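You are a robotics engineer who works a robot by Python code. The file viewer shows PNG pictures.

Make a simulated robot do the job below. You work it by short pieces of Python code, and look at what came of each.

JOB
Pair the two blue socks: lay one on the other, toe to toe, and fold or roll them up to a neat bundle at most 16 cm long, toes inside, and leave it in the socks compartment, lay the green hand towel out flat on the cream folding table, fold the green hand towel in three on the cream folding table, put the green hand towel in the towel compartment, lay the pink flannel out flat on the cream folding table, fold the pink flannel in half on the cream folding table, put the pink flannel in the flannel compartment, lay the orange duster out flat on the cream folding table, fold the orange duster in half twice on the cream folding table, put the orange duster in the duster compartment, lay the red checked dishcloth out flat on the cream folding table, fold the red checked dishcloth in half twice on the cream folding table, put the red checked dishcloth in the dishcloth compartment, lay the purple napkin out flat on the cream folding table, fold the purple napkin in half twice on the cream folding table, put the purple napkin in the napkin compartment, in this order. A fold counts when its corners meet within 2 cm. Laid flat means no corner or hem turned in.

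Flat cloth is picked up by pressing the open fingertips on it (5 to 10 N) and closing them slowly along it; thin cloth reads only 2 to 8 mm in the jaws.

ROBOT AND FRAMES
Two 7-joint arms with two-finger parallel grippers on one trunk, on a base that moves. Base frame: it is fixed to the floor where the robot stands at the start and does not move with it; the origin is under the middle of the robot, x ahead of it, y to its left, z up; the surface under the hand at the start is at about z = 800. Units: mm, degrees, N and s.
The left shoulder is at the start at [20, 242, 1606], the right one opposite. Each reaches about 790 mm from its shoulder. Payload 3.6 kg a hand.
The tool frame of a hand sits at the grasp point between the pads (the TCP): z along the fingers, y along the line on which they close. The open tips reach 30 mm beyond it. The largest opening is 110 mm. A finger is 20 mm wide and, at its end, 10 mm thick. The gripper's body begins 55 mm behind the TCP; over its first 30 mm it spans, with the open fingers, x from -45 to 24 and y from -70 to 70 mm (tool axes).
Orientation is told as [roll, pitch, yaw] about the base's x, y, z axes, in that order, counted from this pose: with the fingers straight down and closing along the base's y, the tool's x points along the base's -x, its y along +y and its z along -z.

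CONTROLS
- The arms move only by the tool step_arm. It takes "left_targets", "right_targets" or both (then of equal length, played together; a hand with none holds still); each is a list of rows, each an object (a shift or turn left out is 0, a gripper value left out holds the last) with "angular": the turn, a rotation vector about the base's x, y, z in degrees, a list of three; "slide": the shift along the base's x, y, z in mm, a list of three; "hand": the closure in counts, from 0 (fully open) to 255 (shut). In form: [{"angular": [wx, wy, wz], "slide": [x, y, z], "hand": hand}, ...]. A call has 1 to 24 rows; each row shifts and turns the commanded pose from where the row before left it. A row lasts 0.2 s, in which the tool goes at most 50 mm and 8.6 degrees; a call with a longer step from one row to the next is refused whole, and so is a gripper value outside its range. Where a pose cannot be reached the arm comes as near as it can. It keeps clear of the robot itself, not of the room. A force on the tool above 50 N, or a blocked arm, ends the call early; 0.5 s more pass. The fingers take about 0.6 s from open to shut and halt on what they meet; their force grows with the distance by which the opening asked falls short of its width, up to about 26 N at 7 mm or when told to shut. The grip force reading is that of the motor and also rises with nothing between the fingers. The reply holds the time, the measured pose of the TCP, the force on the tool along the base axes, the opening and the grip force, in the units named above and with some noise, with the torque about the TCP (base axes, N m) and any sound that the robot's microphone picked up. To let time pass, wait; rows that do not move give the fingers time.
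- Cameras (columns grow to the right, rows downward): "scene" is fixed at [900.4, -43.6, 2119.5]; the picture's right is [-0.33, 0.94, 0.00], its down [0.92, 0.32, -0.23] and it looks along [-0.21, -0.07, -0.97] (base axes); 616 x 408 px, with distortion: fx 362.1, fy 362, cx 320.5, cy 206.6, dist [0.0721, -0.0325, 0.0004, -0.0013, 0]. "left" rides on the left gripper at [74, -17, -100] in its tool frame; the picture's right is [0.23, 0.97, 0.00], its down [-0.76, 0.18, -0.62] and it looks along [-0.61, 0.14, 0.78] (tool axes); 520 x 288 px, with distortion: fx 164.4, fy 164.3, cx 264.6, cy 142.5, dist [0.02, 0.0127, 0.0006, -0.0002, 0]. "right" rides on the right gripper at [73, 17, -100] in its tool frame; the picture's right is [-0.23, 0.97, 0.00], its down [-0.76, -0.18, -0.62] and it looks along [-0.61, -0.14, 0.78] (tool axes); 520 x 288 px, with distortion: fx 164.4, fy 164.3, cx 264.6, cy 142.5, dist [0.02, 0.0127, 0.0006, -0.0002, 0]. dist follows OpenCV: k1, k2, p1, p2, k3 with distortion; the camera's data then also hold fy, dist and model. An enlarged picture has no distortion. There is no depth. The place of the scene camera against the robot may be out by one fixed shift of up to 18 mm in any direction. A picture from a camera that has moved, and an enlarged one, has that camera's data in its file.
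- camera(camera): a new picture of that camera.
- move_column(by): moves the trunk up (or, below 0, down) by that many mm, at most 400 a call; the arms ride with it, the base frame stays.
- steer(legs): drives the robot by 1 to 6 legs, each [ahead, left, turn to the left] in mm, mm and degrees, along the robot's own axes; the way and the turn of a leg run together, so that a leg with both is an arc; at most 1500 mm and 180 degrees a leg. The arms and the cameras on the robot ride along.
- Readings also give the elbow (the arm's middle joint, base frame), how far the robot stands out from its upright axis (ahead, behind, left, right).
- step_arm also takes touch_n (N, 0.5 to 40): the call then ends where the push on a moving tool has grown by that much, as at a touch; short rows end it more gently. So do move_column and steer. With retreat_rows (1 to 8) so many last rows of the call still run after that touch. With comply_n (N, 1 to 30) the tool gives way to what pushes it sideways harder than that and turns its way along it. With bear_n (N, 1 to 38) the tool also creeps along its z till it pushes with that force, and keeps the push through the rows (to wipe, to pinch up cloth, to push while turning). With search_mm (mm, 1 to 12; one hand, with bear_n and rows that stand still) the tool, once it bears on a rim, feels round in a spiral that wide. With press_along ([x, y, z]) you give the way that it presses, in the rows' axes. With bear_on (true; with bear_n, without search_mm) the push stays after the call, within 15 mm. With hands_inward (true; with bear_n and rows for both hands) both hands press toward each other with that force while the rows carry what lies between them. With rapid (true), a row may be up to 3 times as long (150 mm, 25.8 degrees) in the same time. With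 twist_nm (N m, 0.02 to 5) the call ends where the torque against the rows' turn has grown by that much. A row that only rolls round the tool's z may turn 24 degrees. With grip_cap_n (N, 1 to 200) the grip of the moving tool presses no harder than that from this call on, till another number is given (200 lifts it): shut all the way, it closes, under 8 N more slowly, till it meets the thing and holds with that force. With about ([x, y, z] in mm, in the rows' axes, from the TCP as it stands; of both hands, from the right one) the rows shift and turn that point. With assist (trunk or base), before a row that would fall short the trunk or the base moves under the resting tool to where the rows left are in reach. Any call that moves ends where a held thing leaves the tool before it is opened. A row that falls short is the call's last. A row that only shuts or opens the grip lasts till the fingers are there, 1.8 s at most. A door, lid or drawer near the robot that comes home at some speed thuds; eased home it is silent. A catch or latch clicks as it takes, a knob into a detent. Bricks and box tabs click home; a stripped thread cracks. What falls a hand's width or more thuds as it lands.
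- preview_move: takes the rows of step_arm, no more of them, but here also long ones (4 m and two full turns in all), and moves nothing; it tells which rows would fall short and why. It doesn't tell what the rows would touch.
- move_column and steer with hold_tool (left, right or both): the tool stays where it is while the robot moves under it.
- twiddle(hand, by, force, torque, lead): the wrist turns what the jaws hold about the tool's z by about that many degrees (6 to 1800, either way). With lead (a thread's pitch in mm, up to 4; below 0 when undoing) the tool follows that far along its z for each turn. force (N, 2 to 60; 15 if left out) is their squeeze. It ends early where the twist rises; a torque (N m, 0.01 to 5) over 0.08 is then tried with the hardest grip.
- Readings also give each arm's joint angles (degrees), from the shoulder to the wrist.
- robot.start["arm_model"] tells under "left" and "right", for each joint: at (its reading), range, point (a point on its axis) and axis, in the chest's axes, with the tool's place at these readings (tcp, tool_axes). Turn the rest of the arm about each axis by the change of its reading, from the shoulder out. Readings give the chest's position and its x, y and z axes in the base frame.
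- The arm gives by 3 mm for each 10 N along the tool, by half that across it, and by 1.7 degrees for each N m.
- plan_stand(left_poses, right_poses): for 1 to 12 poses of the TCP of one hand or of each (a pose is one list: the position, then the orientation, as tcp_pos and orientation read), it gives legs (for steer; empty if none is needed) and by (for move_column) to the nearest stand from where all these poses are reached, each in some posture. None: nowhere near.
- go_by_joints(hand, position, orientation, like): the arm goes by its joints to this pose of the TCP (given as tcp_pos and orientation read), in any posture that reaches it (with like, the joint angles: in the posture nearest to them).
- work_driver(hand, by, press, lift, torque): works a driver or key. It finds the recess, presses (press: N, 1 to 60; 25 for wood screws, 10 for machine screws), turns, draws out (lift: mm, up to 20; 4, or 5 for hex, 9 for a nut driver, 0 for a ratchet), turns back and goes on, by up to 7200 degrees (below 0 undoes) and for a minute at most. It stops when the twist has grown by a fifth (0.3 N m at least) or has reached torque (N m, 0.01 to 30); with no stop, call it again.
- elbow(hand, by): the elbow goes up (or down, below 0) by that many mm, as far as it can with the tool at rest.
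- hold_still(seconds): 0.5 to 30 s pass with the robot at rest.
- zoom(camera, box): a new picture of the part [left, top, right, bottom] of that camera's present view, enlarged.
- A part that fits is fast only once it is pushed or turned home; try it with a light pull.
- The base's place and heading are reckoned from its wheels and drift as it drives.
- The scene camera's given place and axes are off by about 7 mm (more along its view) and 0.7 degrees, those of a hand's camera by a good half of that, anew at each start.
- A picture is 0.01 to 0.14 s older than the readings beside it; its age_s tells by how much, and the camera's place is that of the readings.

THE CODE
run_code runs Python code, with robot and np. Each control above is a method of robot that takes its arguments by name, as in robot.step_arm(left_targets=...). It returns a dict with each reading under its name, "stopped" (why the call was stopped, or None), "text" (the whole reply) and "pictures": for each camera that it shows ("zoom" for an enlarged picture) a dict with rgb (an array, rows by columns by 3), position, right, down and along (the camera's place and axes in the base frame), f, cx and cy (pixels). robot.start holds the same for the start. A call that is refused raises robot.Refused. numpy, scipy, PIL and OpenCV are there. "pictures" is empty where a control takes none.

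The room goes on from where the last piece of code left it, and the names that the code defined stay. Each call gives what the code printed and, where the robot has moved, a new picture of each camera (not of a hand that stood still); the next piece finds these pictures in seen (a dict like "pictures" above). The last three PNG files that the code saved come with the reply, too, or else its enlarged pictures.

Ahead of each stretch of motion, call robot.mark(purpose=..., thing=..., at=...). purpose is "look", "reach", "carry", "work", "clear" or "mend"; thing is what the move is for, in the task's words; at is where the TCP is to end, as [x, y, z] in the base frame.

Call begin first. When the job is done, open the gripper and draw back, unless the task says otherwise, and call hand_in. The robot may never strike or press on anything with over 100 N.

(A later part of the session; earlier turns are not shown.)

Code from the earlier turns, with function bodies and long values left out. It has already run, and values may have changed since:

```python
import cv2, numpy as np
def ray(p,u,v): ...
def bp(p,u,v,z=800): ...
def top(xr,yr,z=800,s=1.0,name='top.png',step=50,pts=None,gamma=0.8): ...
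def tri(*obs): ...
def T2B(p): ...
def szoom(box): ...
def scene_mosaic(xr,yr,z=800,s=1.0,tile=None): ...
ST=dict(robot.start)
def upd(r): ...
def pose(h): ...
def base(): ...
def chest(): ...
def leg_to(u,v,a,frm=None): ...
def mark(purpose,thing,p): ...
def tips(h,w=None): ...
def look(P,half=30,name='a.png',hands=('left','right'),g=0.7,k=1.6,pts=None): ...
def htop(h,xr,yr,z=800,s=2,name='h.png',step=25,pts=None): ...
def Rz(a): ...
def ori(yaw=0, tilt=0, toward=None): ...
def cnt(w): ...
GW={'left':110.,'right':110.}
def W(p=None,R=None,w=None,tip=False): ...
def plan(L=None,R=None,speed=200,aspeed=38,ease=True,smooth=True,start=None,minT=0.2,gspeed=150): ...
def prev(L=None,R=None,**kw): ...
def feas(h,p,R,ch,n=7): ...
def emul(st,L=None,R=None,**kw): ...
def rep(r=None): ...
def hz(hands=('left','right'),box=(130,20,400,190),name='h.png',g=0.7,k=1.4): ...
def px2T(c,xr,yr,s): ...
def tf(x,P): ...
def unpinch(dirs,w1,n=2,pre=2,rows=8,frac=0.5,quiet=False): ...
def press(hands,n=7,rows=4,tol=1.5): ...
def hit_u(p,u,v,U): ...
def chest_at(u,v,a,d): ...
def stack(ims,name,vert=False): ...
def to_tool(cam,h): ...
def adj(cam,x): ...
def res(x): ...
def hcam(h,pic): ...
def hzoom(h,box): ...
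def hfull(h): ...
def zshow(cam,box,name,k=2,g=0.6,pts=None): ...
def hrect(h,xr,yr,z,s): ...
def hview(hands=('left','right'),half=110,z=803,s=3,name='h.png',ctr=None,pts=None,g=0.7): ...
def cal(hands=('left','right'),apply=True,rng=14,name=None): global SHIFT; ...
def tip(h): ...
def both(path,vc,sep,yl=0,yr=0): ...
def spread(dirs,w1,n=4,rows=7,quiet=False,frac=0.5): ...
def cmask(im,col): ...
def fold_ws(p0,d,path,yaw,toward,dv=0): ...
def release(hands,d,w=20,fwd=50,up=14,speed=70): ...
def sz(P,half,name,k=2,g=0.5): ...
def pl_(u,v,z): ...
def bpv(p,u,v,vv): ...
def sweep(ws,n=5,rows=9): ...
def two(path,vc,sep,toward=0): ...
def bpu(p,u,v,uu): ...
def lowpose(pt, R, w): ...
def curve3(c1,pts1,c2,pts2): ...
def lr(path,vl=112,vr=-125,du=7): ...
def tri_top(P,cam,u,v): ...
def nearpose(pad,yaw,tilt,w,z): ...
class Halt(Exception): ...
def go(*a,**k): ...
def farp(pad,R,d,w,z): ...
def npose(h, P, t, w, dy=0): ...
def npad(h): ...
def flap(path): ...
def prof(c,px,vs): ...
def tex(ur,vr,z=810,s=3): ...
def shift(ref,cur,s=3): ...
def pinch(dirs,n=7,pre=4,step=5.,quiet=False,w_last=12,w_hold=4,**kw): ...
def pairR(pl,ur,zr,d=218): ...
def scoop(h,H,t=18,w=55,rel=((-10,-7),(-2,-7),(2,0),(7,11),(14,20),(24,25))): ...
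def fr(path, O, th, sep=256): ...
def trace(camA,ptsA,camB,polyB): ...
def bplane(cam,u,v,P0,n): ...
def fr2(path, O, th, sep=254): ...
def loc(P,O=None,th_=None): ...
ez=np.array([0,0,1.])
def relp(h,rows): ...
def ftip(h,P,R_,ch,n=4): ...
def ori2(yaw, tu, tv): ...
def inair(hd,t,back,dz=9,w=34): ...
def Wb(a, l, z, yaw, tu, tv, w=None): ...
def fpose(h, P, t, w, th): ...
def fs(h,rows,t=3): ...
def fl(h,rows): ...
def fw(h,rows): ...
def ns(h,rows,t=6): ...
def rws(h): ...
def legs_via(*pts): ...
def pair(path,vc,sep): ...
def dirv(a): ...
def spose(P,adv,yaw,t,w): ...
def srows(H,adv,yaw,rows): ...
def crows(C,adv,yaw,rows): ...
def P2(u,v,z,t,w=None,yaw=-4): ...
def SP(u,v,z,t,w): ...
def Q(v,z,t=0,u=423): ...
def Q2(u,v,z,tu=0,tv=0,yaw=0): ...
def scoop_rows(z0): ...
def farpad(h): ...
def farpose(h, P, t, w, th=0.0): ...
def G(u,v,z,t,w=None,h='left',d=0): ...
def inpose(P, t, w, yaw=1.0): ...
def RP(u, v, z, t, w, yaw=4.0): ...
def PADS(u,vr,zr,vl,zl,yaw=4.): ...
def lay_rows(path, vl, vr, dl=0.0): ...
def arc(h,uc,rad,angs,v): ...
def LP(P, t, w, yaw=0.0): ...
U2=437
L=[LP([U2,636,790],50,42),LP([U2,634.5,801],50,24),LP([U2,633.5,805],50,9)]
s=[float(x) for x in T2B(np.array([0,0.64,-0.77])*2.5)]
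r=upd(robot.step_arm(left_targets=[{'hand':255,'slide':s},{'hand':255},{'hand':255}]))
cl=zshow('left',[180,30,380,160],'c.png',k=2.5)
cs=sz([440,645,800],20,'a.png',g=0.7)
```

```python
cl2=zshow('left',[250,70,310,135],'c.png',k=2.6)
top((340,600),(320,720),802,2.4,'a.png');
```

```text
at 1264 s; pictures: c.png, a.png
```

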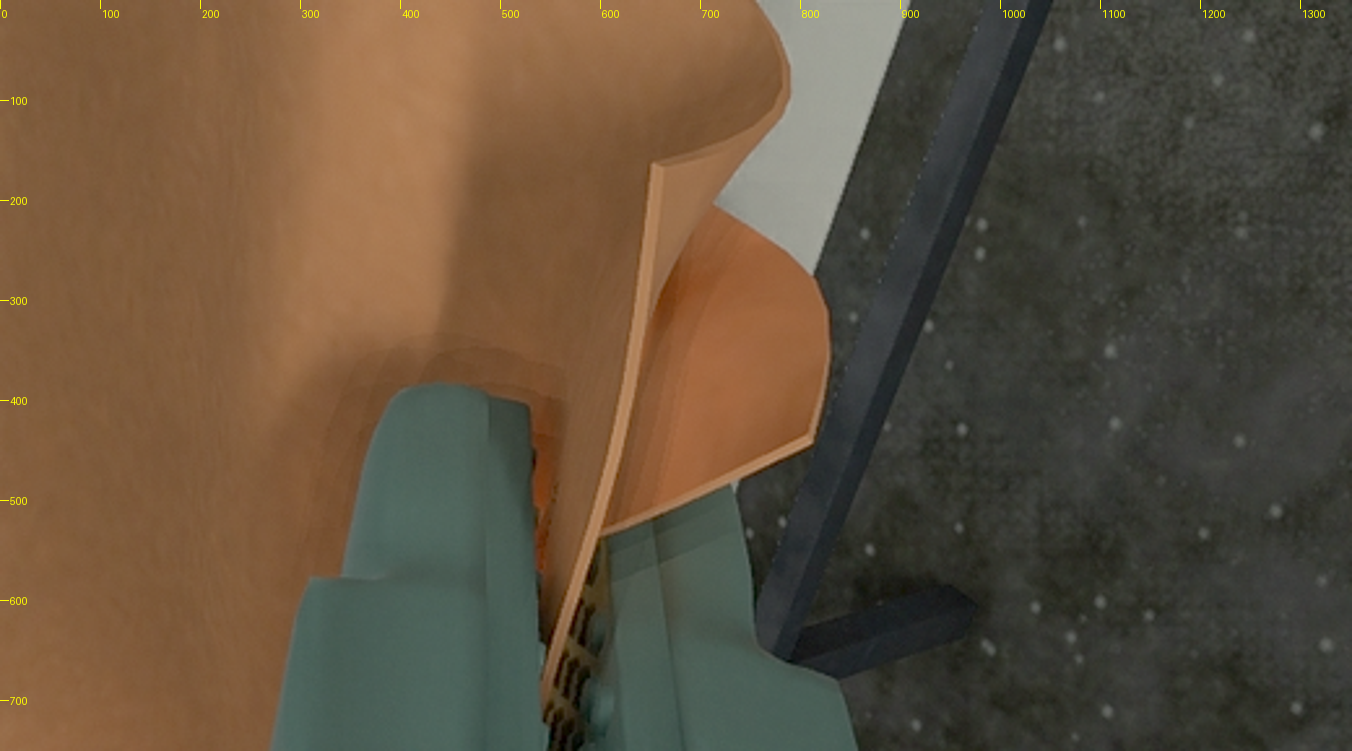

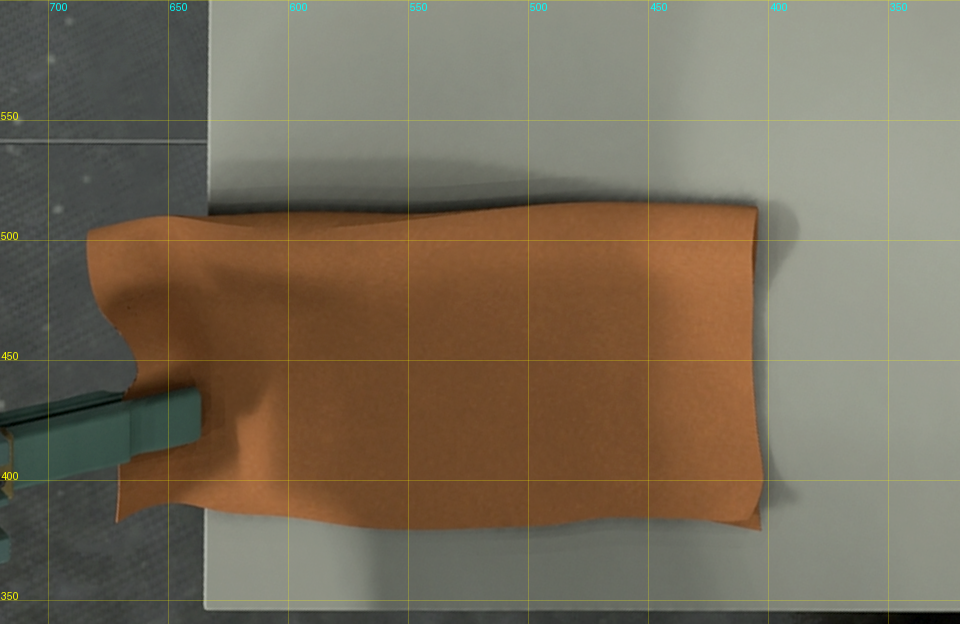

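```python
p,Rm=pose('left');tp=tip('left')
def onu(c,x,y,u):
    d=ray(c,x,y);o=np.asarray(c['position']);return o+d*(u-o[0])/d[0]
def fcoord(P): 
    q=P-tp;return 'depth %.1f side %.1f'%(-q@Rm[:,2],q@Rm[:,1])
X,e_=tri((cl,640,298),(cs,880,191));print('top corner',X,e_,fcoord(X))
for u in (396,400,405): 
    P=onu(cl2,812,440,u);print('bot corner',P.round(1),fcoord(P))
for u in (415,421,427,437): 
    P=onu(cl2,600,535,u);print('bot hem',P.round(1),fcoord(P))
for u in (427,437,447): 
    P=onu(cl2,545,690,u);print('top hem',P.round(1),fcoord(P))
P=onu(cl2,528,403,427);print('tip',fcoord(P))
print(ST['left_grip_force'],ST['left_grip_width'])
```

```text
top corner [395.8 656.8 835. ] [0.2 0.2] depth 37.0 side -4.4
bot corner [396.  678.8 847.4] depth 61.8 side 0.2
bot corner [400.  673.7 839.8] depth 53.0 side 2.8
bot corner [405.  667.3 830.2] depth 41.9 side 6.0
bot hem [415.  658.7 832.9] depth 37.1 side -1.7
bot hem [421.  651.5 824.2] depth 26.0 side 0.4
bot hem [427.  644.3 815.4] depth 14.8 side 2.5
bot hem [437.  632.4 800.9] depth -3.7 side 6.0
top hem [427.  656.7 831.1] depth 34.4 side -1.6
top hem [437.  646.8 819.2] depth 19.1 side 1.2
top hem [447.  636.9 807.2] depth 3.9 side 4.0
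tip depth -2.4 side -2.1
Traceback (most recent call last):
  File "code583", line 14, in <module>
    print(ST['left_grip_force'],ST['left_grip_width'])
          ~~^^^^^^^^^^^^^^^^^^^
KeyError: 'left_grip_force'
at 1264 s; pictures: none, as the robot has not moved
```

```python
L=[P2(436,614,834,40,None,0),P2(433,576,868,22,None,0),P2(430,535,888,2,None,0),P2(428,497,866,-17,None,0),P2(426,466,842,-31,None,0)]
print(prev(L+[P2(425,437,822,-42,None,0)],None)[1][:200])
mark('work','orange duster',L[-1][0])
try: go(L,None,speed=100)
except Halt as ex: print('halt',ex)
top((340,600),(340,660),802,2.8,'a.png')
cl=zshow('left',[150,20,410,185],'c.png',k=2.2)
```

```text
every row is in reach
L [427.3 452.2 867.2] [30.7  0.1 -0.3] w 3.1 gf 8.2 F [ 0.2 -0.7  0. ] elb [ 260.  583. 1089.] q [  95    8  -98   66  122 -134  108]
R [282.9 135.9 928.9] [-10.1  -0.3  88.2] w 40.1 gf 0.0 F [-0.1 -0.9 -0.4] elb [ 156. -136. 1087.] q [  90   51  -79  130  114 -115   27]
t 1267.7 base [-149.   329.1   -0.2] chest [ -73.9  330.1 1129.1] bow 11.8 [-242.0, 521.0]
at 1268 s; pictures: scene, left, a.png, c.png
```

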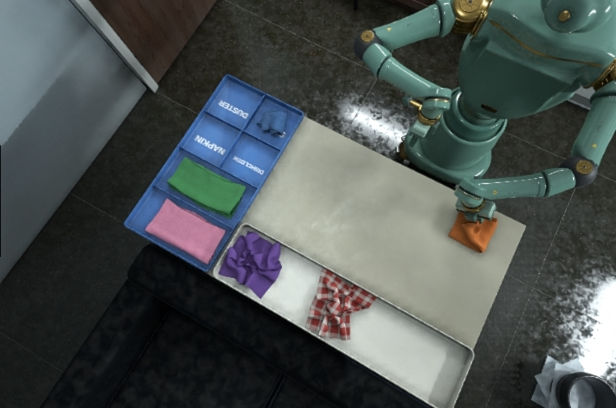

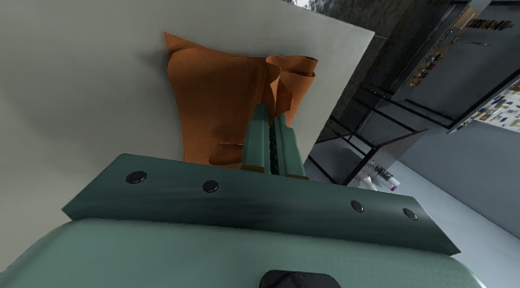

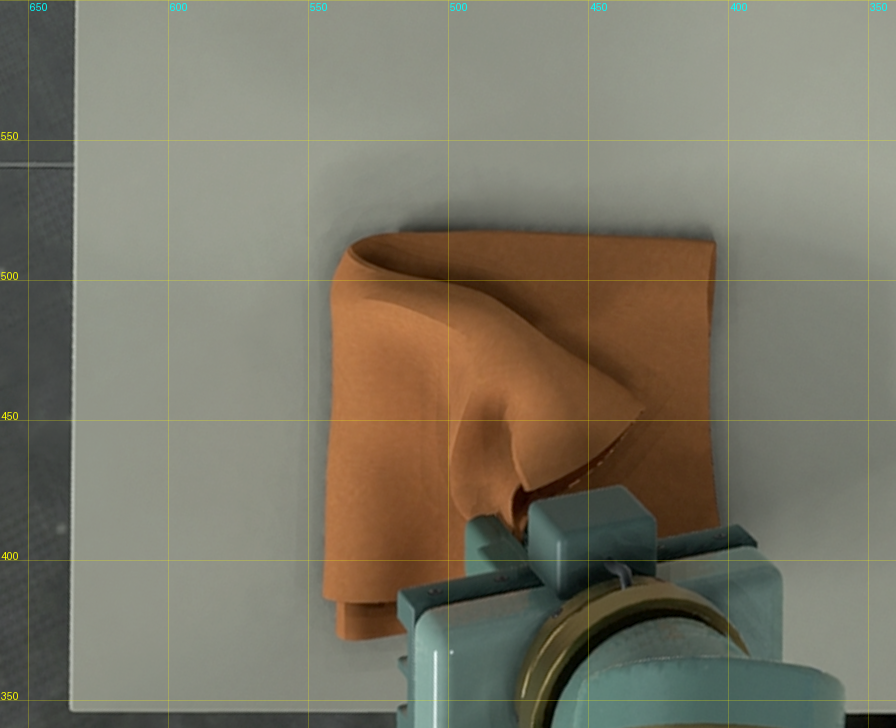

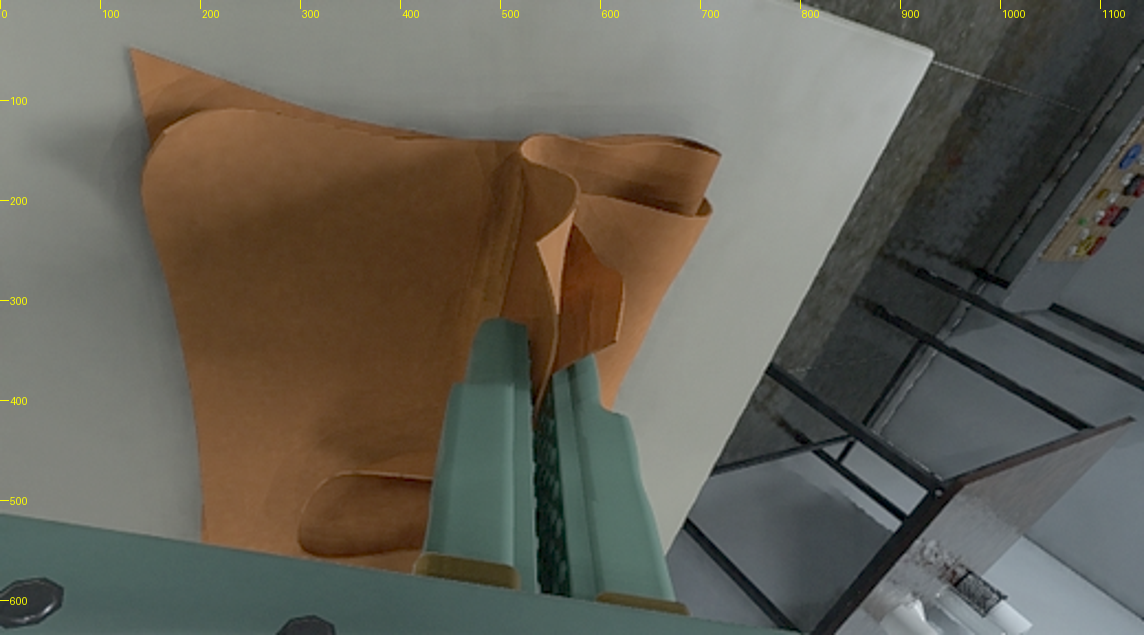

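```python
L=[P2(445,470,848,-28,None,0),P2(464,466,843,-30,None,0)]
print(prev(L,None)[1][:200])
mark('work','orange duster',L[-1][0])
try: go(L,None,speed=60)
except Halt as ex: print('halt',ex)
top((340,600),(340,660),802,2.8,'a.png')
cl=zshow('left',[130,0,390,185],'c.png',k=2.2)
```

```text
every row is in reach
L [462.3 450.9 868.5] [30.3 -0.1  0. ] w 3.1 gf 8.6 F [1.5 0.2 1. ] elb [ 252.  553. 1077.] q [  94    2  -95   50  115 -131   96]
R [282.9 135.7 928.9] [-10.1  -0.3  88.2] w 40.1 gf 0.2 F [ 0.1 -0.1  0. ] elb [ 156. -136. 1087.] q [  90   51  -79  130  114 -115   27]
t 1269.3 base [-149.   329.    -0.2] chest [ -73.9  330.  1129.1] bow 11.8 [-242.0, 521.0]
at 1269 s; pictures: scene, left, a.png, c.png
```

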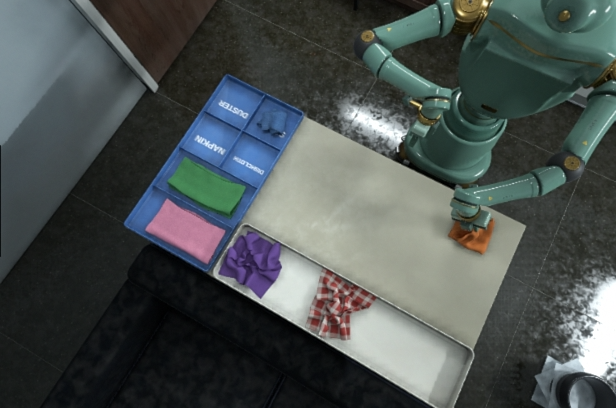

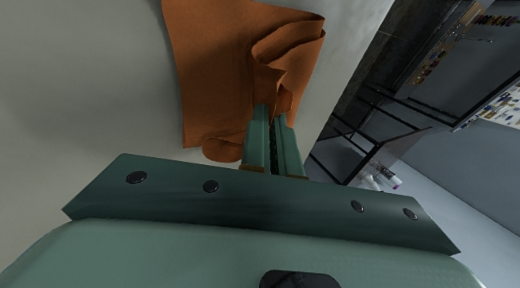

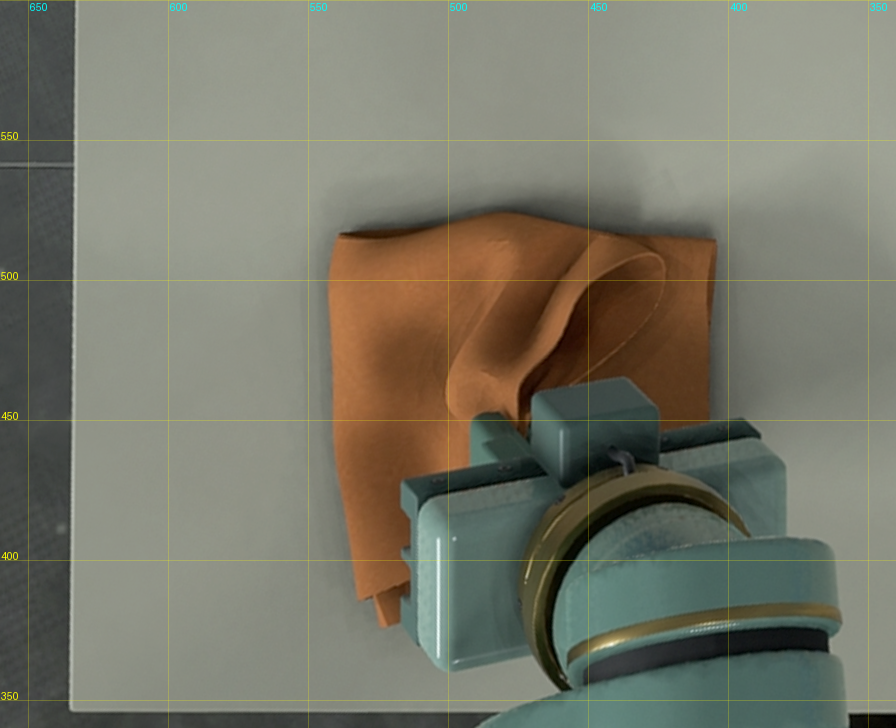

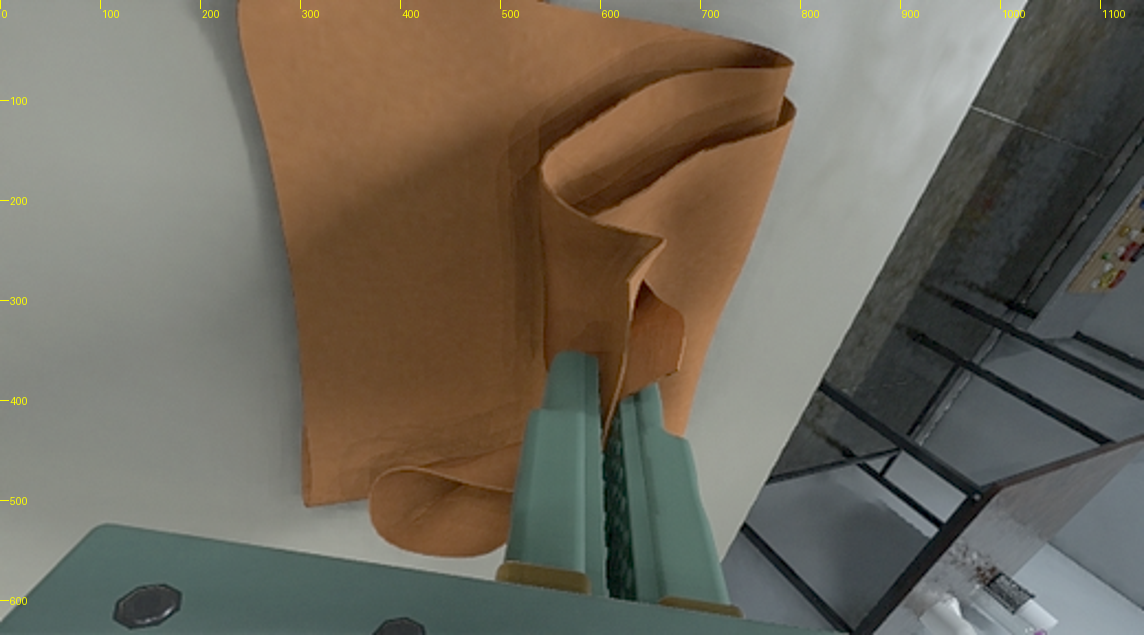

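```python
L=[P2(458,452,829,-37,None,0),P2(443,443,824,-41,None,0),P2(428,439,823,-42,None,0)]
print(prev(L,None)[1][:200])
mark('work','orange duster',L[-1][0])
try: go(L,None,speed=55)
except Halt as ex: print('halt',ex)
top((340,600),(340,660),802,2.8,'a.png')
cl=zshow('left',[150,10,390,175],'c.png',k=2.4)
```

```text
every row is in reach
L [427.5 419.1 843.8] [41.8  0.2 -0.2] w 3.1 gf 8.2 F [ 0.7 -0.3 -0.3] elb [ 244.  504. 1060.] q [  91   -7 -102   46  120 -141  108]
R [282.8 135.6 928.8] [-10.1  -0.3  88.1] w 40.1 gf 0.0 F [ 0.6 -0.1  0.3] elb [ 156. -136. 1087.] q [  90   51  -79  130  114 -115   27]
t 1271.3 base [-149.   329.    -0.2] chest [ -73.9  329.9 1129.1] bow 11.8 [-242.0, 521.0]
at 1271 s; pictures: scene, left, a.png, c.png
```

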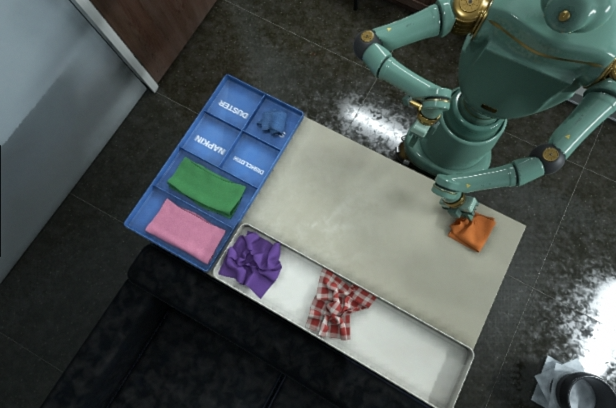

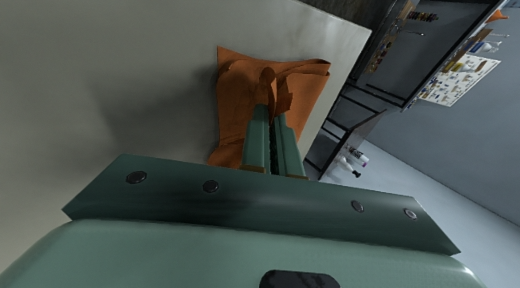

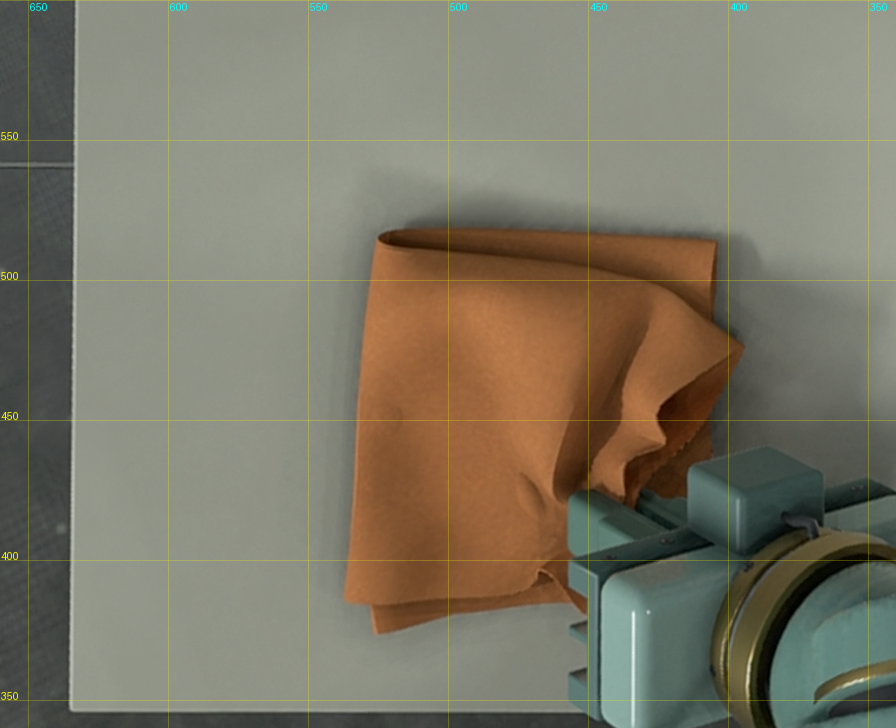

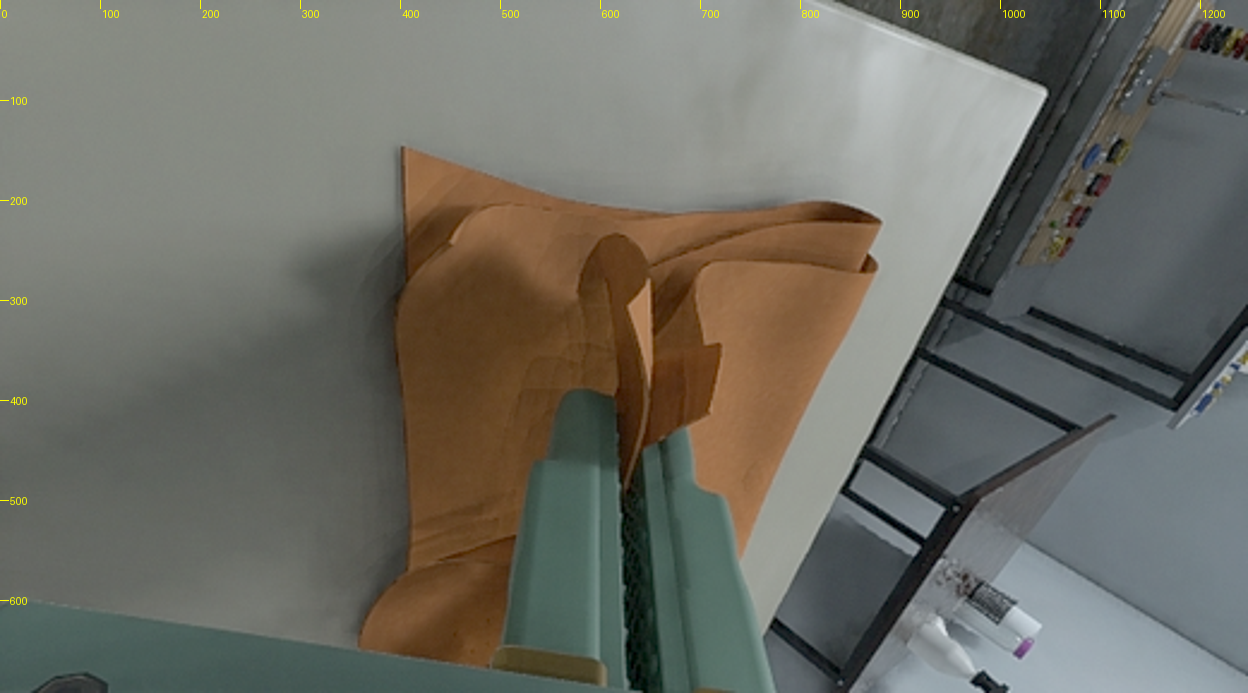

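```python
print('base corner',bp(cl,402,147,802).round(1),'2nd',[bp(cl,450,245,z).round(1) for z in (808,815,822)],'edge',bp(cl,405,450,804).round(1))
print('crease inner',bp(cl,881,222,810).round(1),'outer',bp(cl,877,268,812).round(1))
print('spine',tri_top([477,395,802],cl,360,640))
cl2=zshow('left',[230,60,320,130],'c.png',k=2.6)
cs=sz([440,445,820],22,'a.png',g=0.7)
```

```text
base corner [381.2 400.4 802. ] 2nd [array([392.6, 405.8, 808. ]), array([390.1, 401.1, 815. ]), array([387.6, 396.4, 822. ])] edge [431.  402.5 804. ]
crease inner [387.5 535.  810. ] outer [398.8 540.1 812. ]
spine (array([477.8, 394.3, 804.2]), 0.2)
at 1271 s; pictures: c.png, a.png
```

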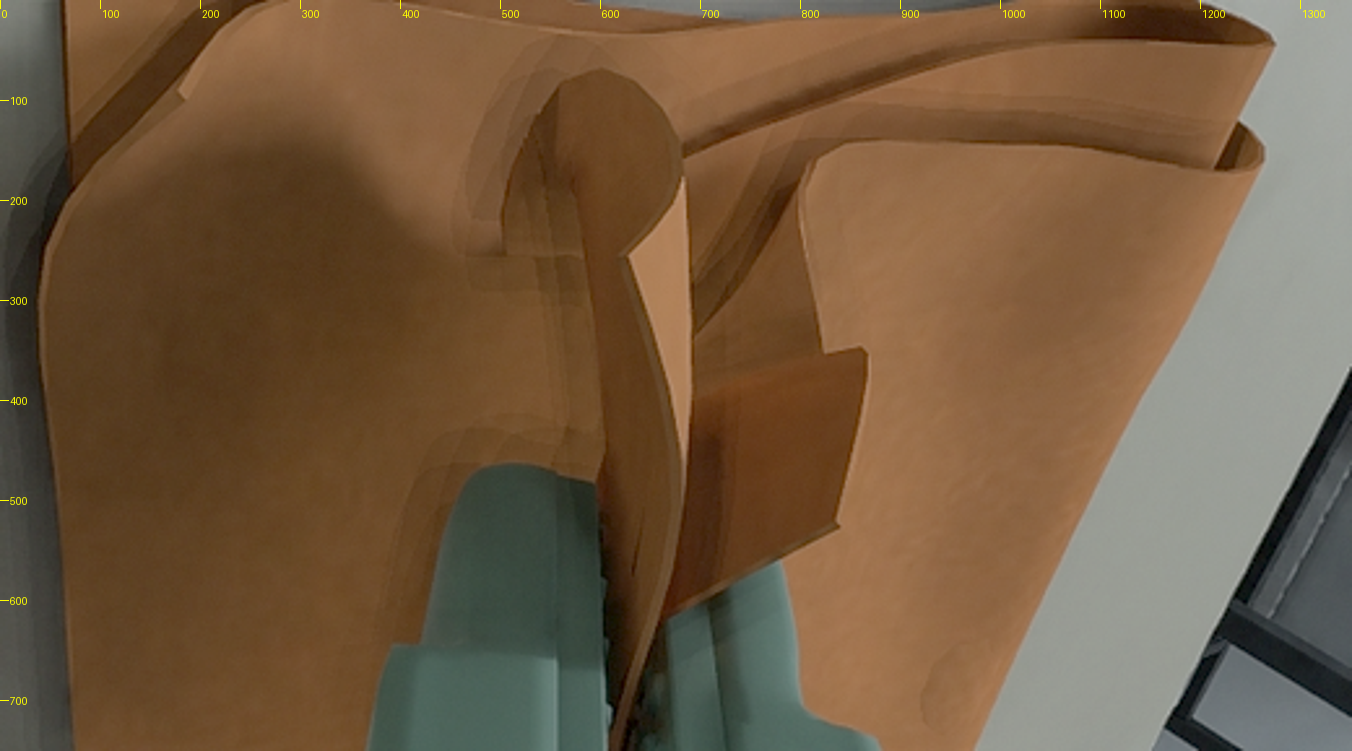

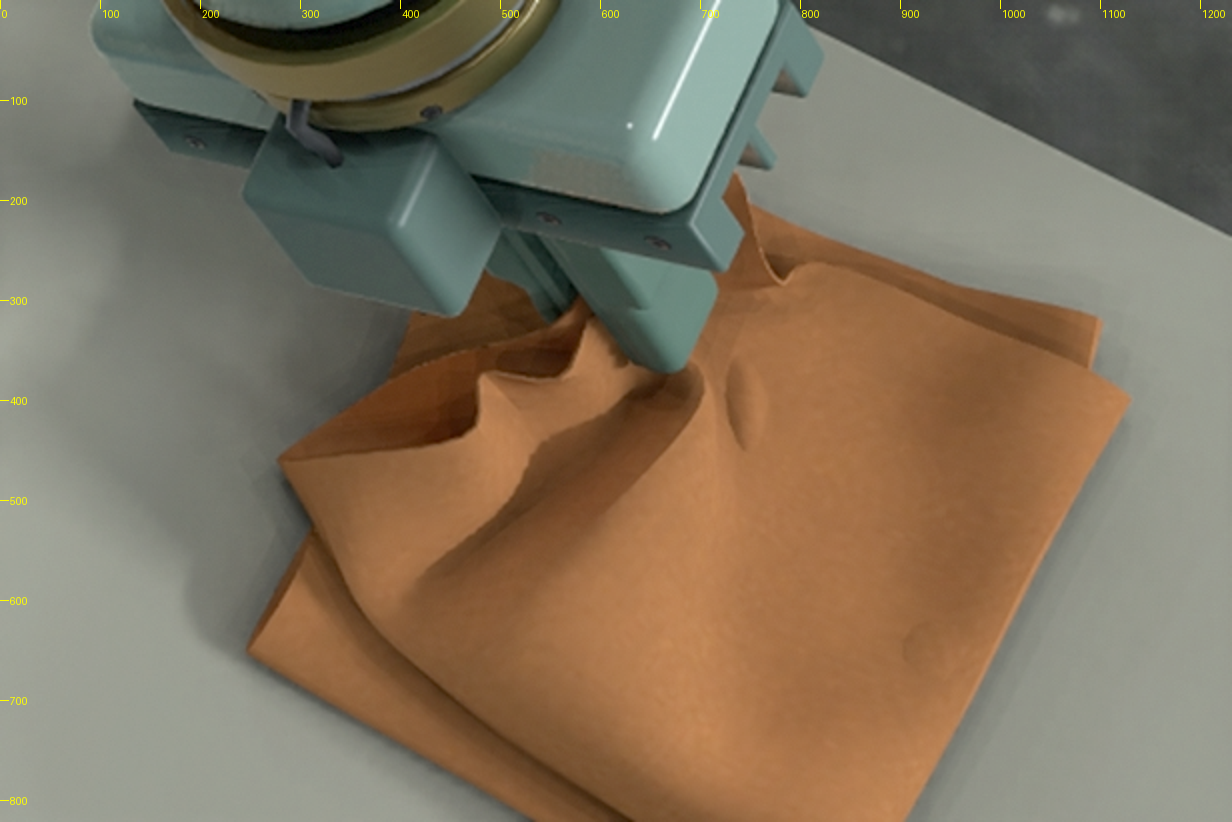

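```python
def RPL(P,t,w,yaw=0.):
    # right (lower) pad edge at P, fingers lean to the left by t
    b=dirv(yaw+90)*np.cos(np.radians(t))+ez*np.sin(np.radians(t))
    return W(np.array(P,float)+b*w/2,ori(yaw,t,yaw+90),w,tip=True)
L=[RPL([429,437,819.5],42,13),RPL([429,424,818],42,16),RPL([429,408,818],40,17),RPL([429,392,822],36,18),RPL([429,384,856],22,24)]
print(prev(L,None)[1][:200])
mark('clear','orange duster',L[-1][0])
try: go(L,None,speed=45)
except Halt as ex: print('halt',ex)
top((340,600),(340,660),802,2.8,'a.png')
cl=zshow('left',[200,10,420,175],'c.png',k=2.4)
```

```text
every row is in reach
L [429.6 384.8 889.5] [22.5 -0.3  0.2] w 23.5 gf 0.0 F [-0.1  0.3 -0.2] elb [ 258.  542. 1091.] q [  96    0  -92   58  122 -132  106]
R [282.8 135.8 928.8] [-10.1  -0.3  88.1] w 40.1 gf 0.1 F [-0.  -0.6 -0.2] elb [ 160. -138. 1084.] q [  90   51  -79  130  114 -115   27]
t 1273.8 base [-149.   329.    -0.2] chest [ -73.9  330.2 1129.1] bow 11.8 [-242.0, 521.0]
at 1274 s; pictures: scene, left, a.png, c.png
```

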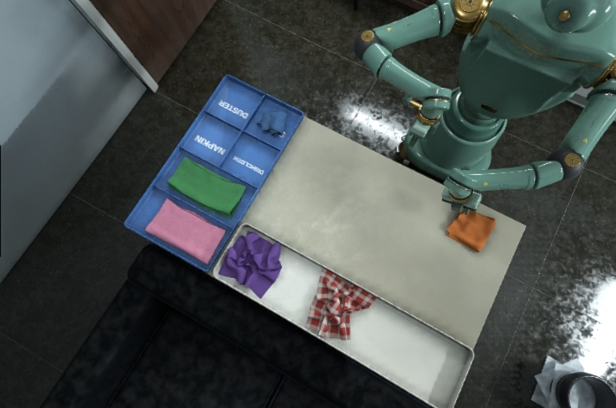

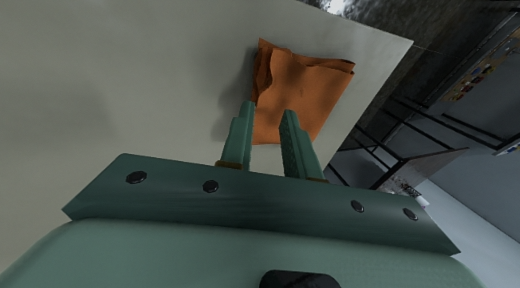

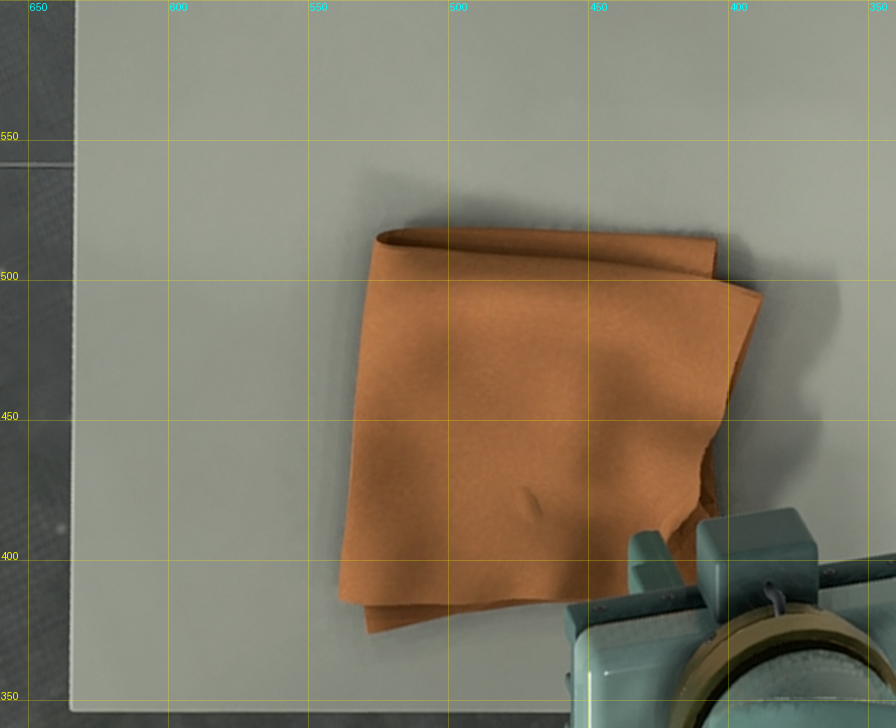

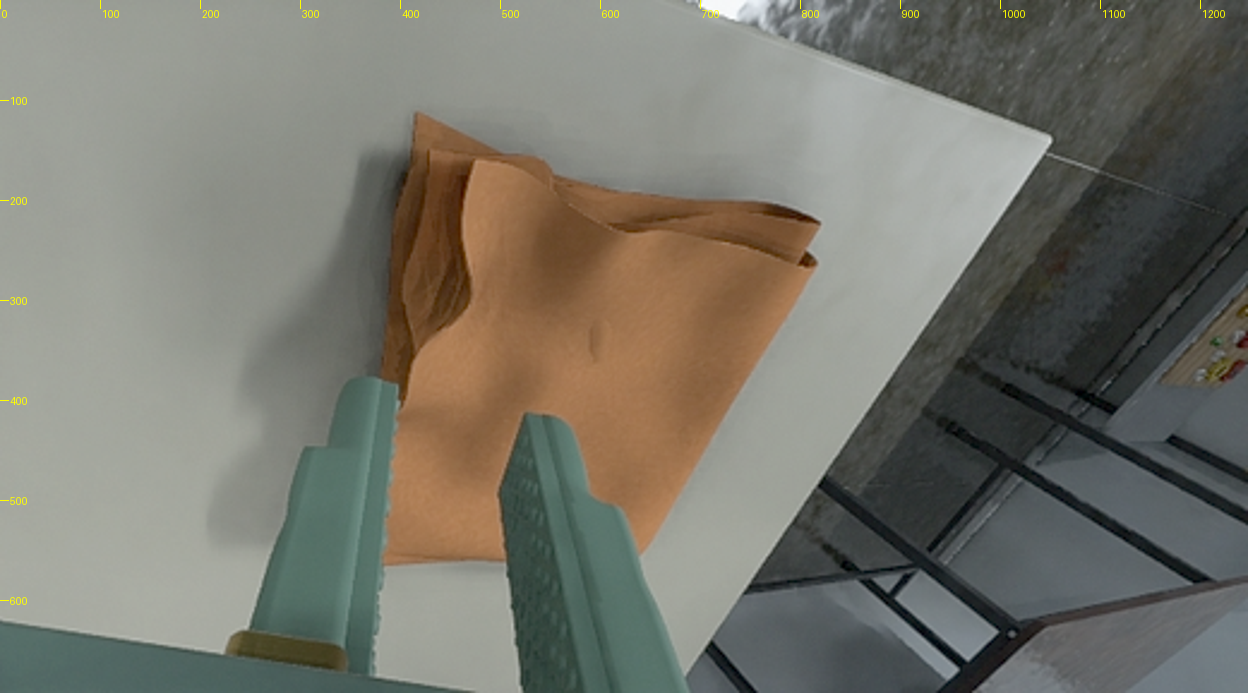

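```python
cl2=zshow('left',[245,30,305,95],'c.png',k=3)
print('base',bp(cl,415,112,802).round(1),'3rd',[bp(cl,429,150,z).round(1) for z in (808,814,820)],'top',[bp(cl,476,161,z).round(1) for z in (812,820,828)])
cs=sz([450,410,810],20,'a.png',g=0.7)
```

```text
base [380.8 399.4 802. ] 3rd [array([386.5, 401.8, 808. ]), array([385.5, 399.1, 814. ]), array([384.5, 396.5, 820. ])] top [array([386.2, 411.7, 812. ]), array([384.9, 407.5, 820. ]), array([383.5, 403.4, 828. ])]
at 1274 s; pictures: c.png, a.png
```

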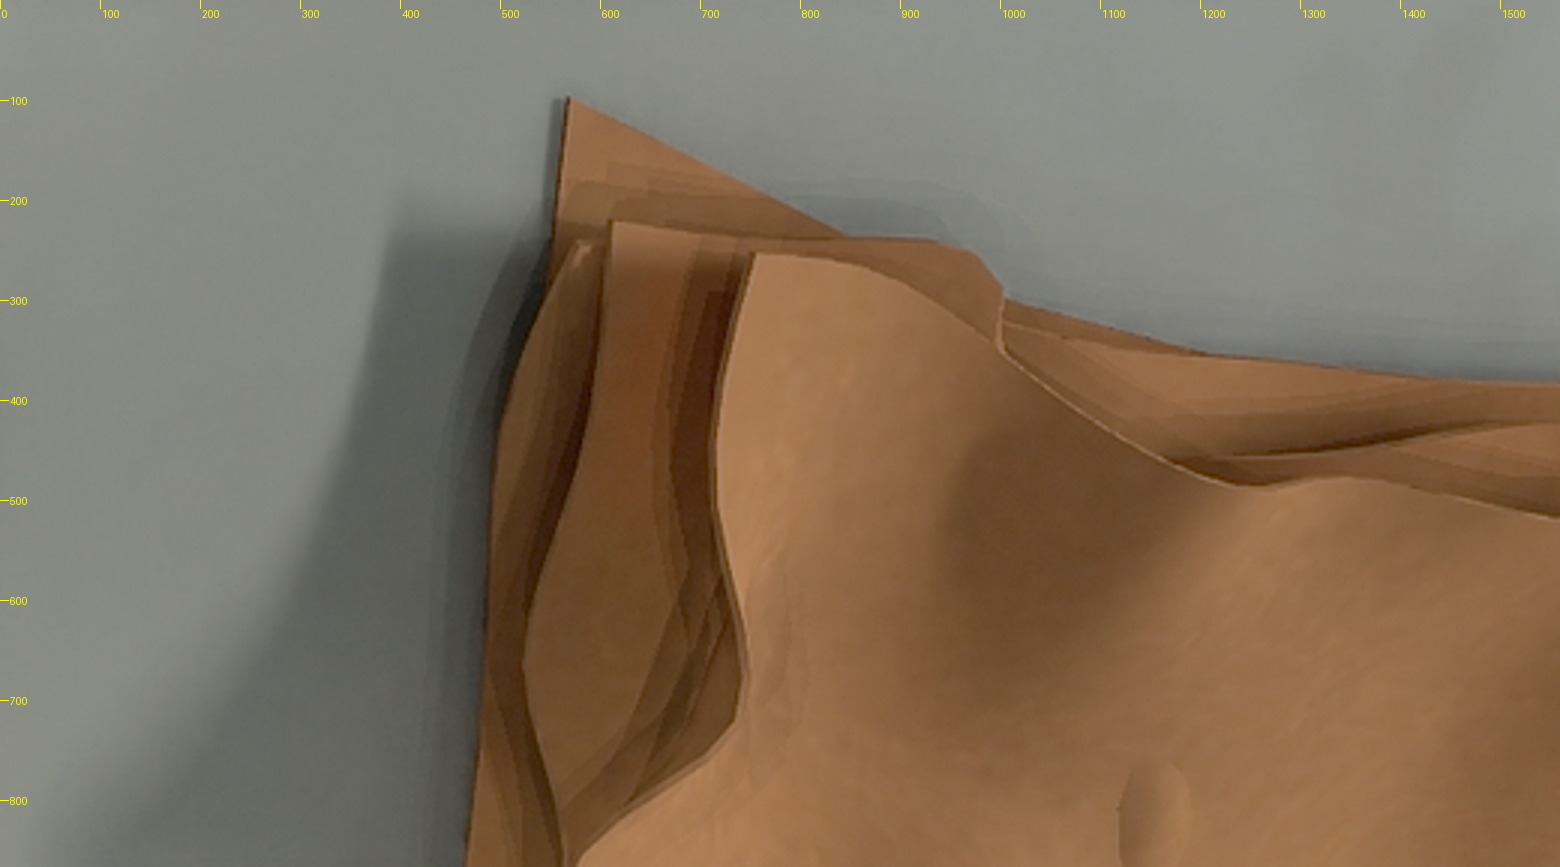

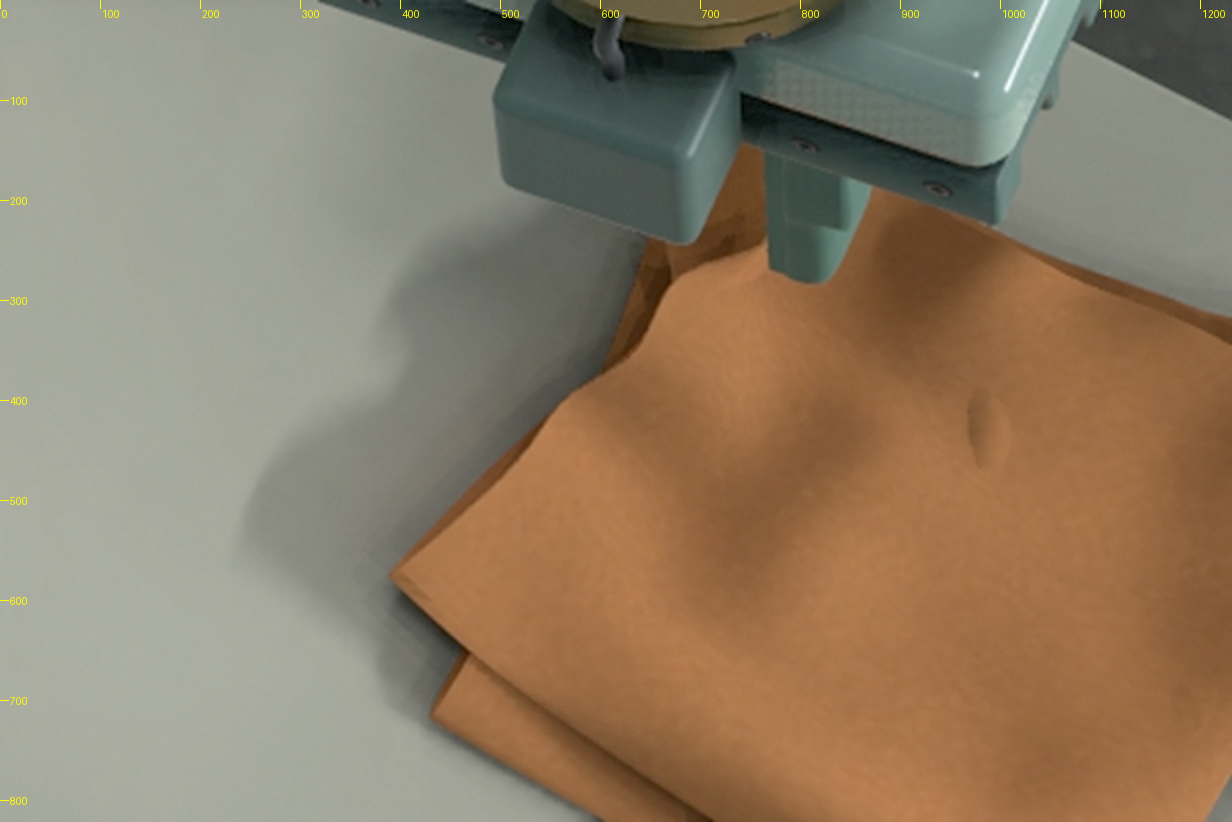

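```python
L=[RPL([465,366,850],21,50,-12),RPL([490,364,828],20,70,-22)]
print(prev(L+[RPL([492,368,806],20,70,-22),RPL([508,398,806],20,70,-22)],None)[1][:200])
mark('work','orange duster',L[-1][0])
go(L,None,speed=100)
top((340,600),(340,660),802,2.8,'a.png')
cl=zshow('left',[170,0,430,165],'c.png',k=2.4)
cs=sz([450,410,810],24,'b.png',g=0.7)
```

```text
every row is in reach
L [498.1 385.3 868.9] [ 19.9   0.3 -21.9] w 69.9 gf 0.1 F [ 0.9  0.6 -0.1] elb [ 244.  501. 1074.] q [  92   -8  -84   36   98 -115   59]
R [282.8 135.8 928.9] [-10.1  -0.3  88.2] w 40.1 gf 0.0 F [ 1.  -0.3 -0.6] elb [ 157. -137. 1086.] q [  90   51  -79  130  114 -115   27]
t 1275.3 base [-149.   329.1   -0.2] chest [ -73.9  330.1 1129.1] bow 11.8 [-242.0, 521.0]
at 1275 s; pictures: scene, left, a.png, c.png, b.png
```

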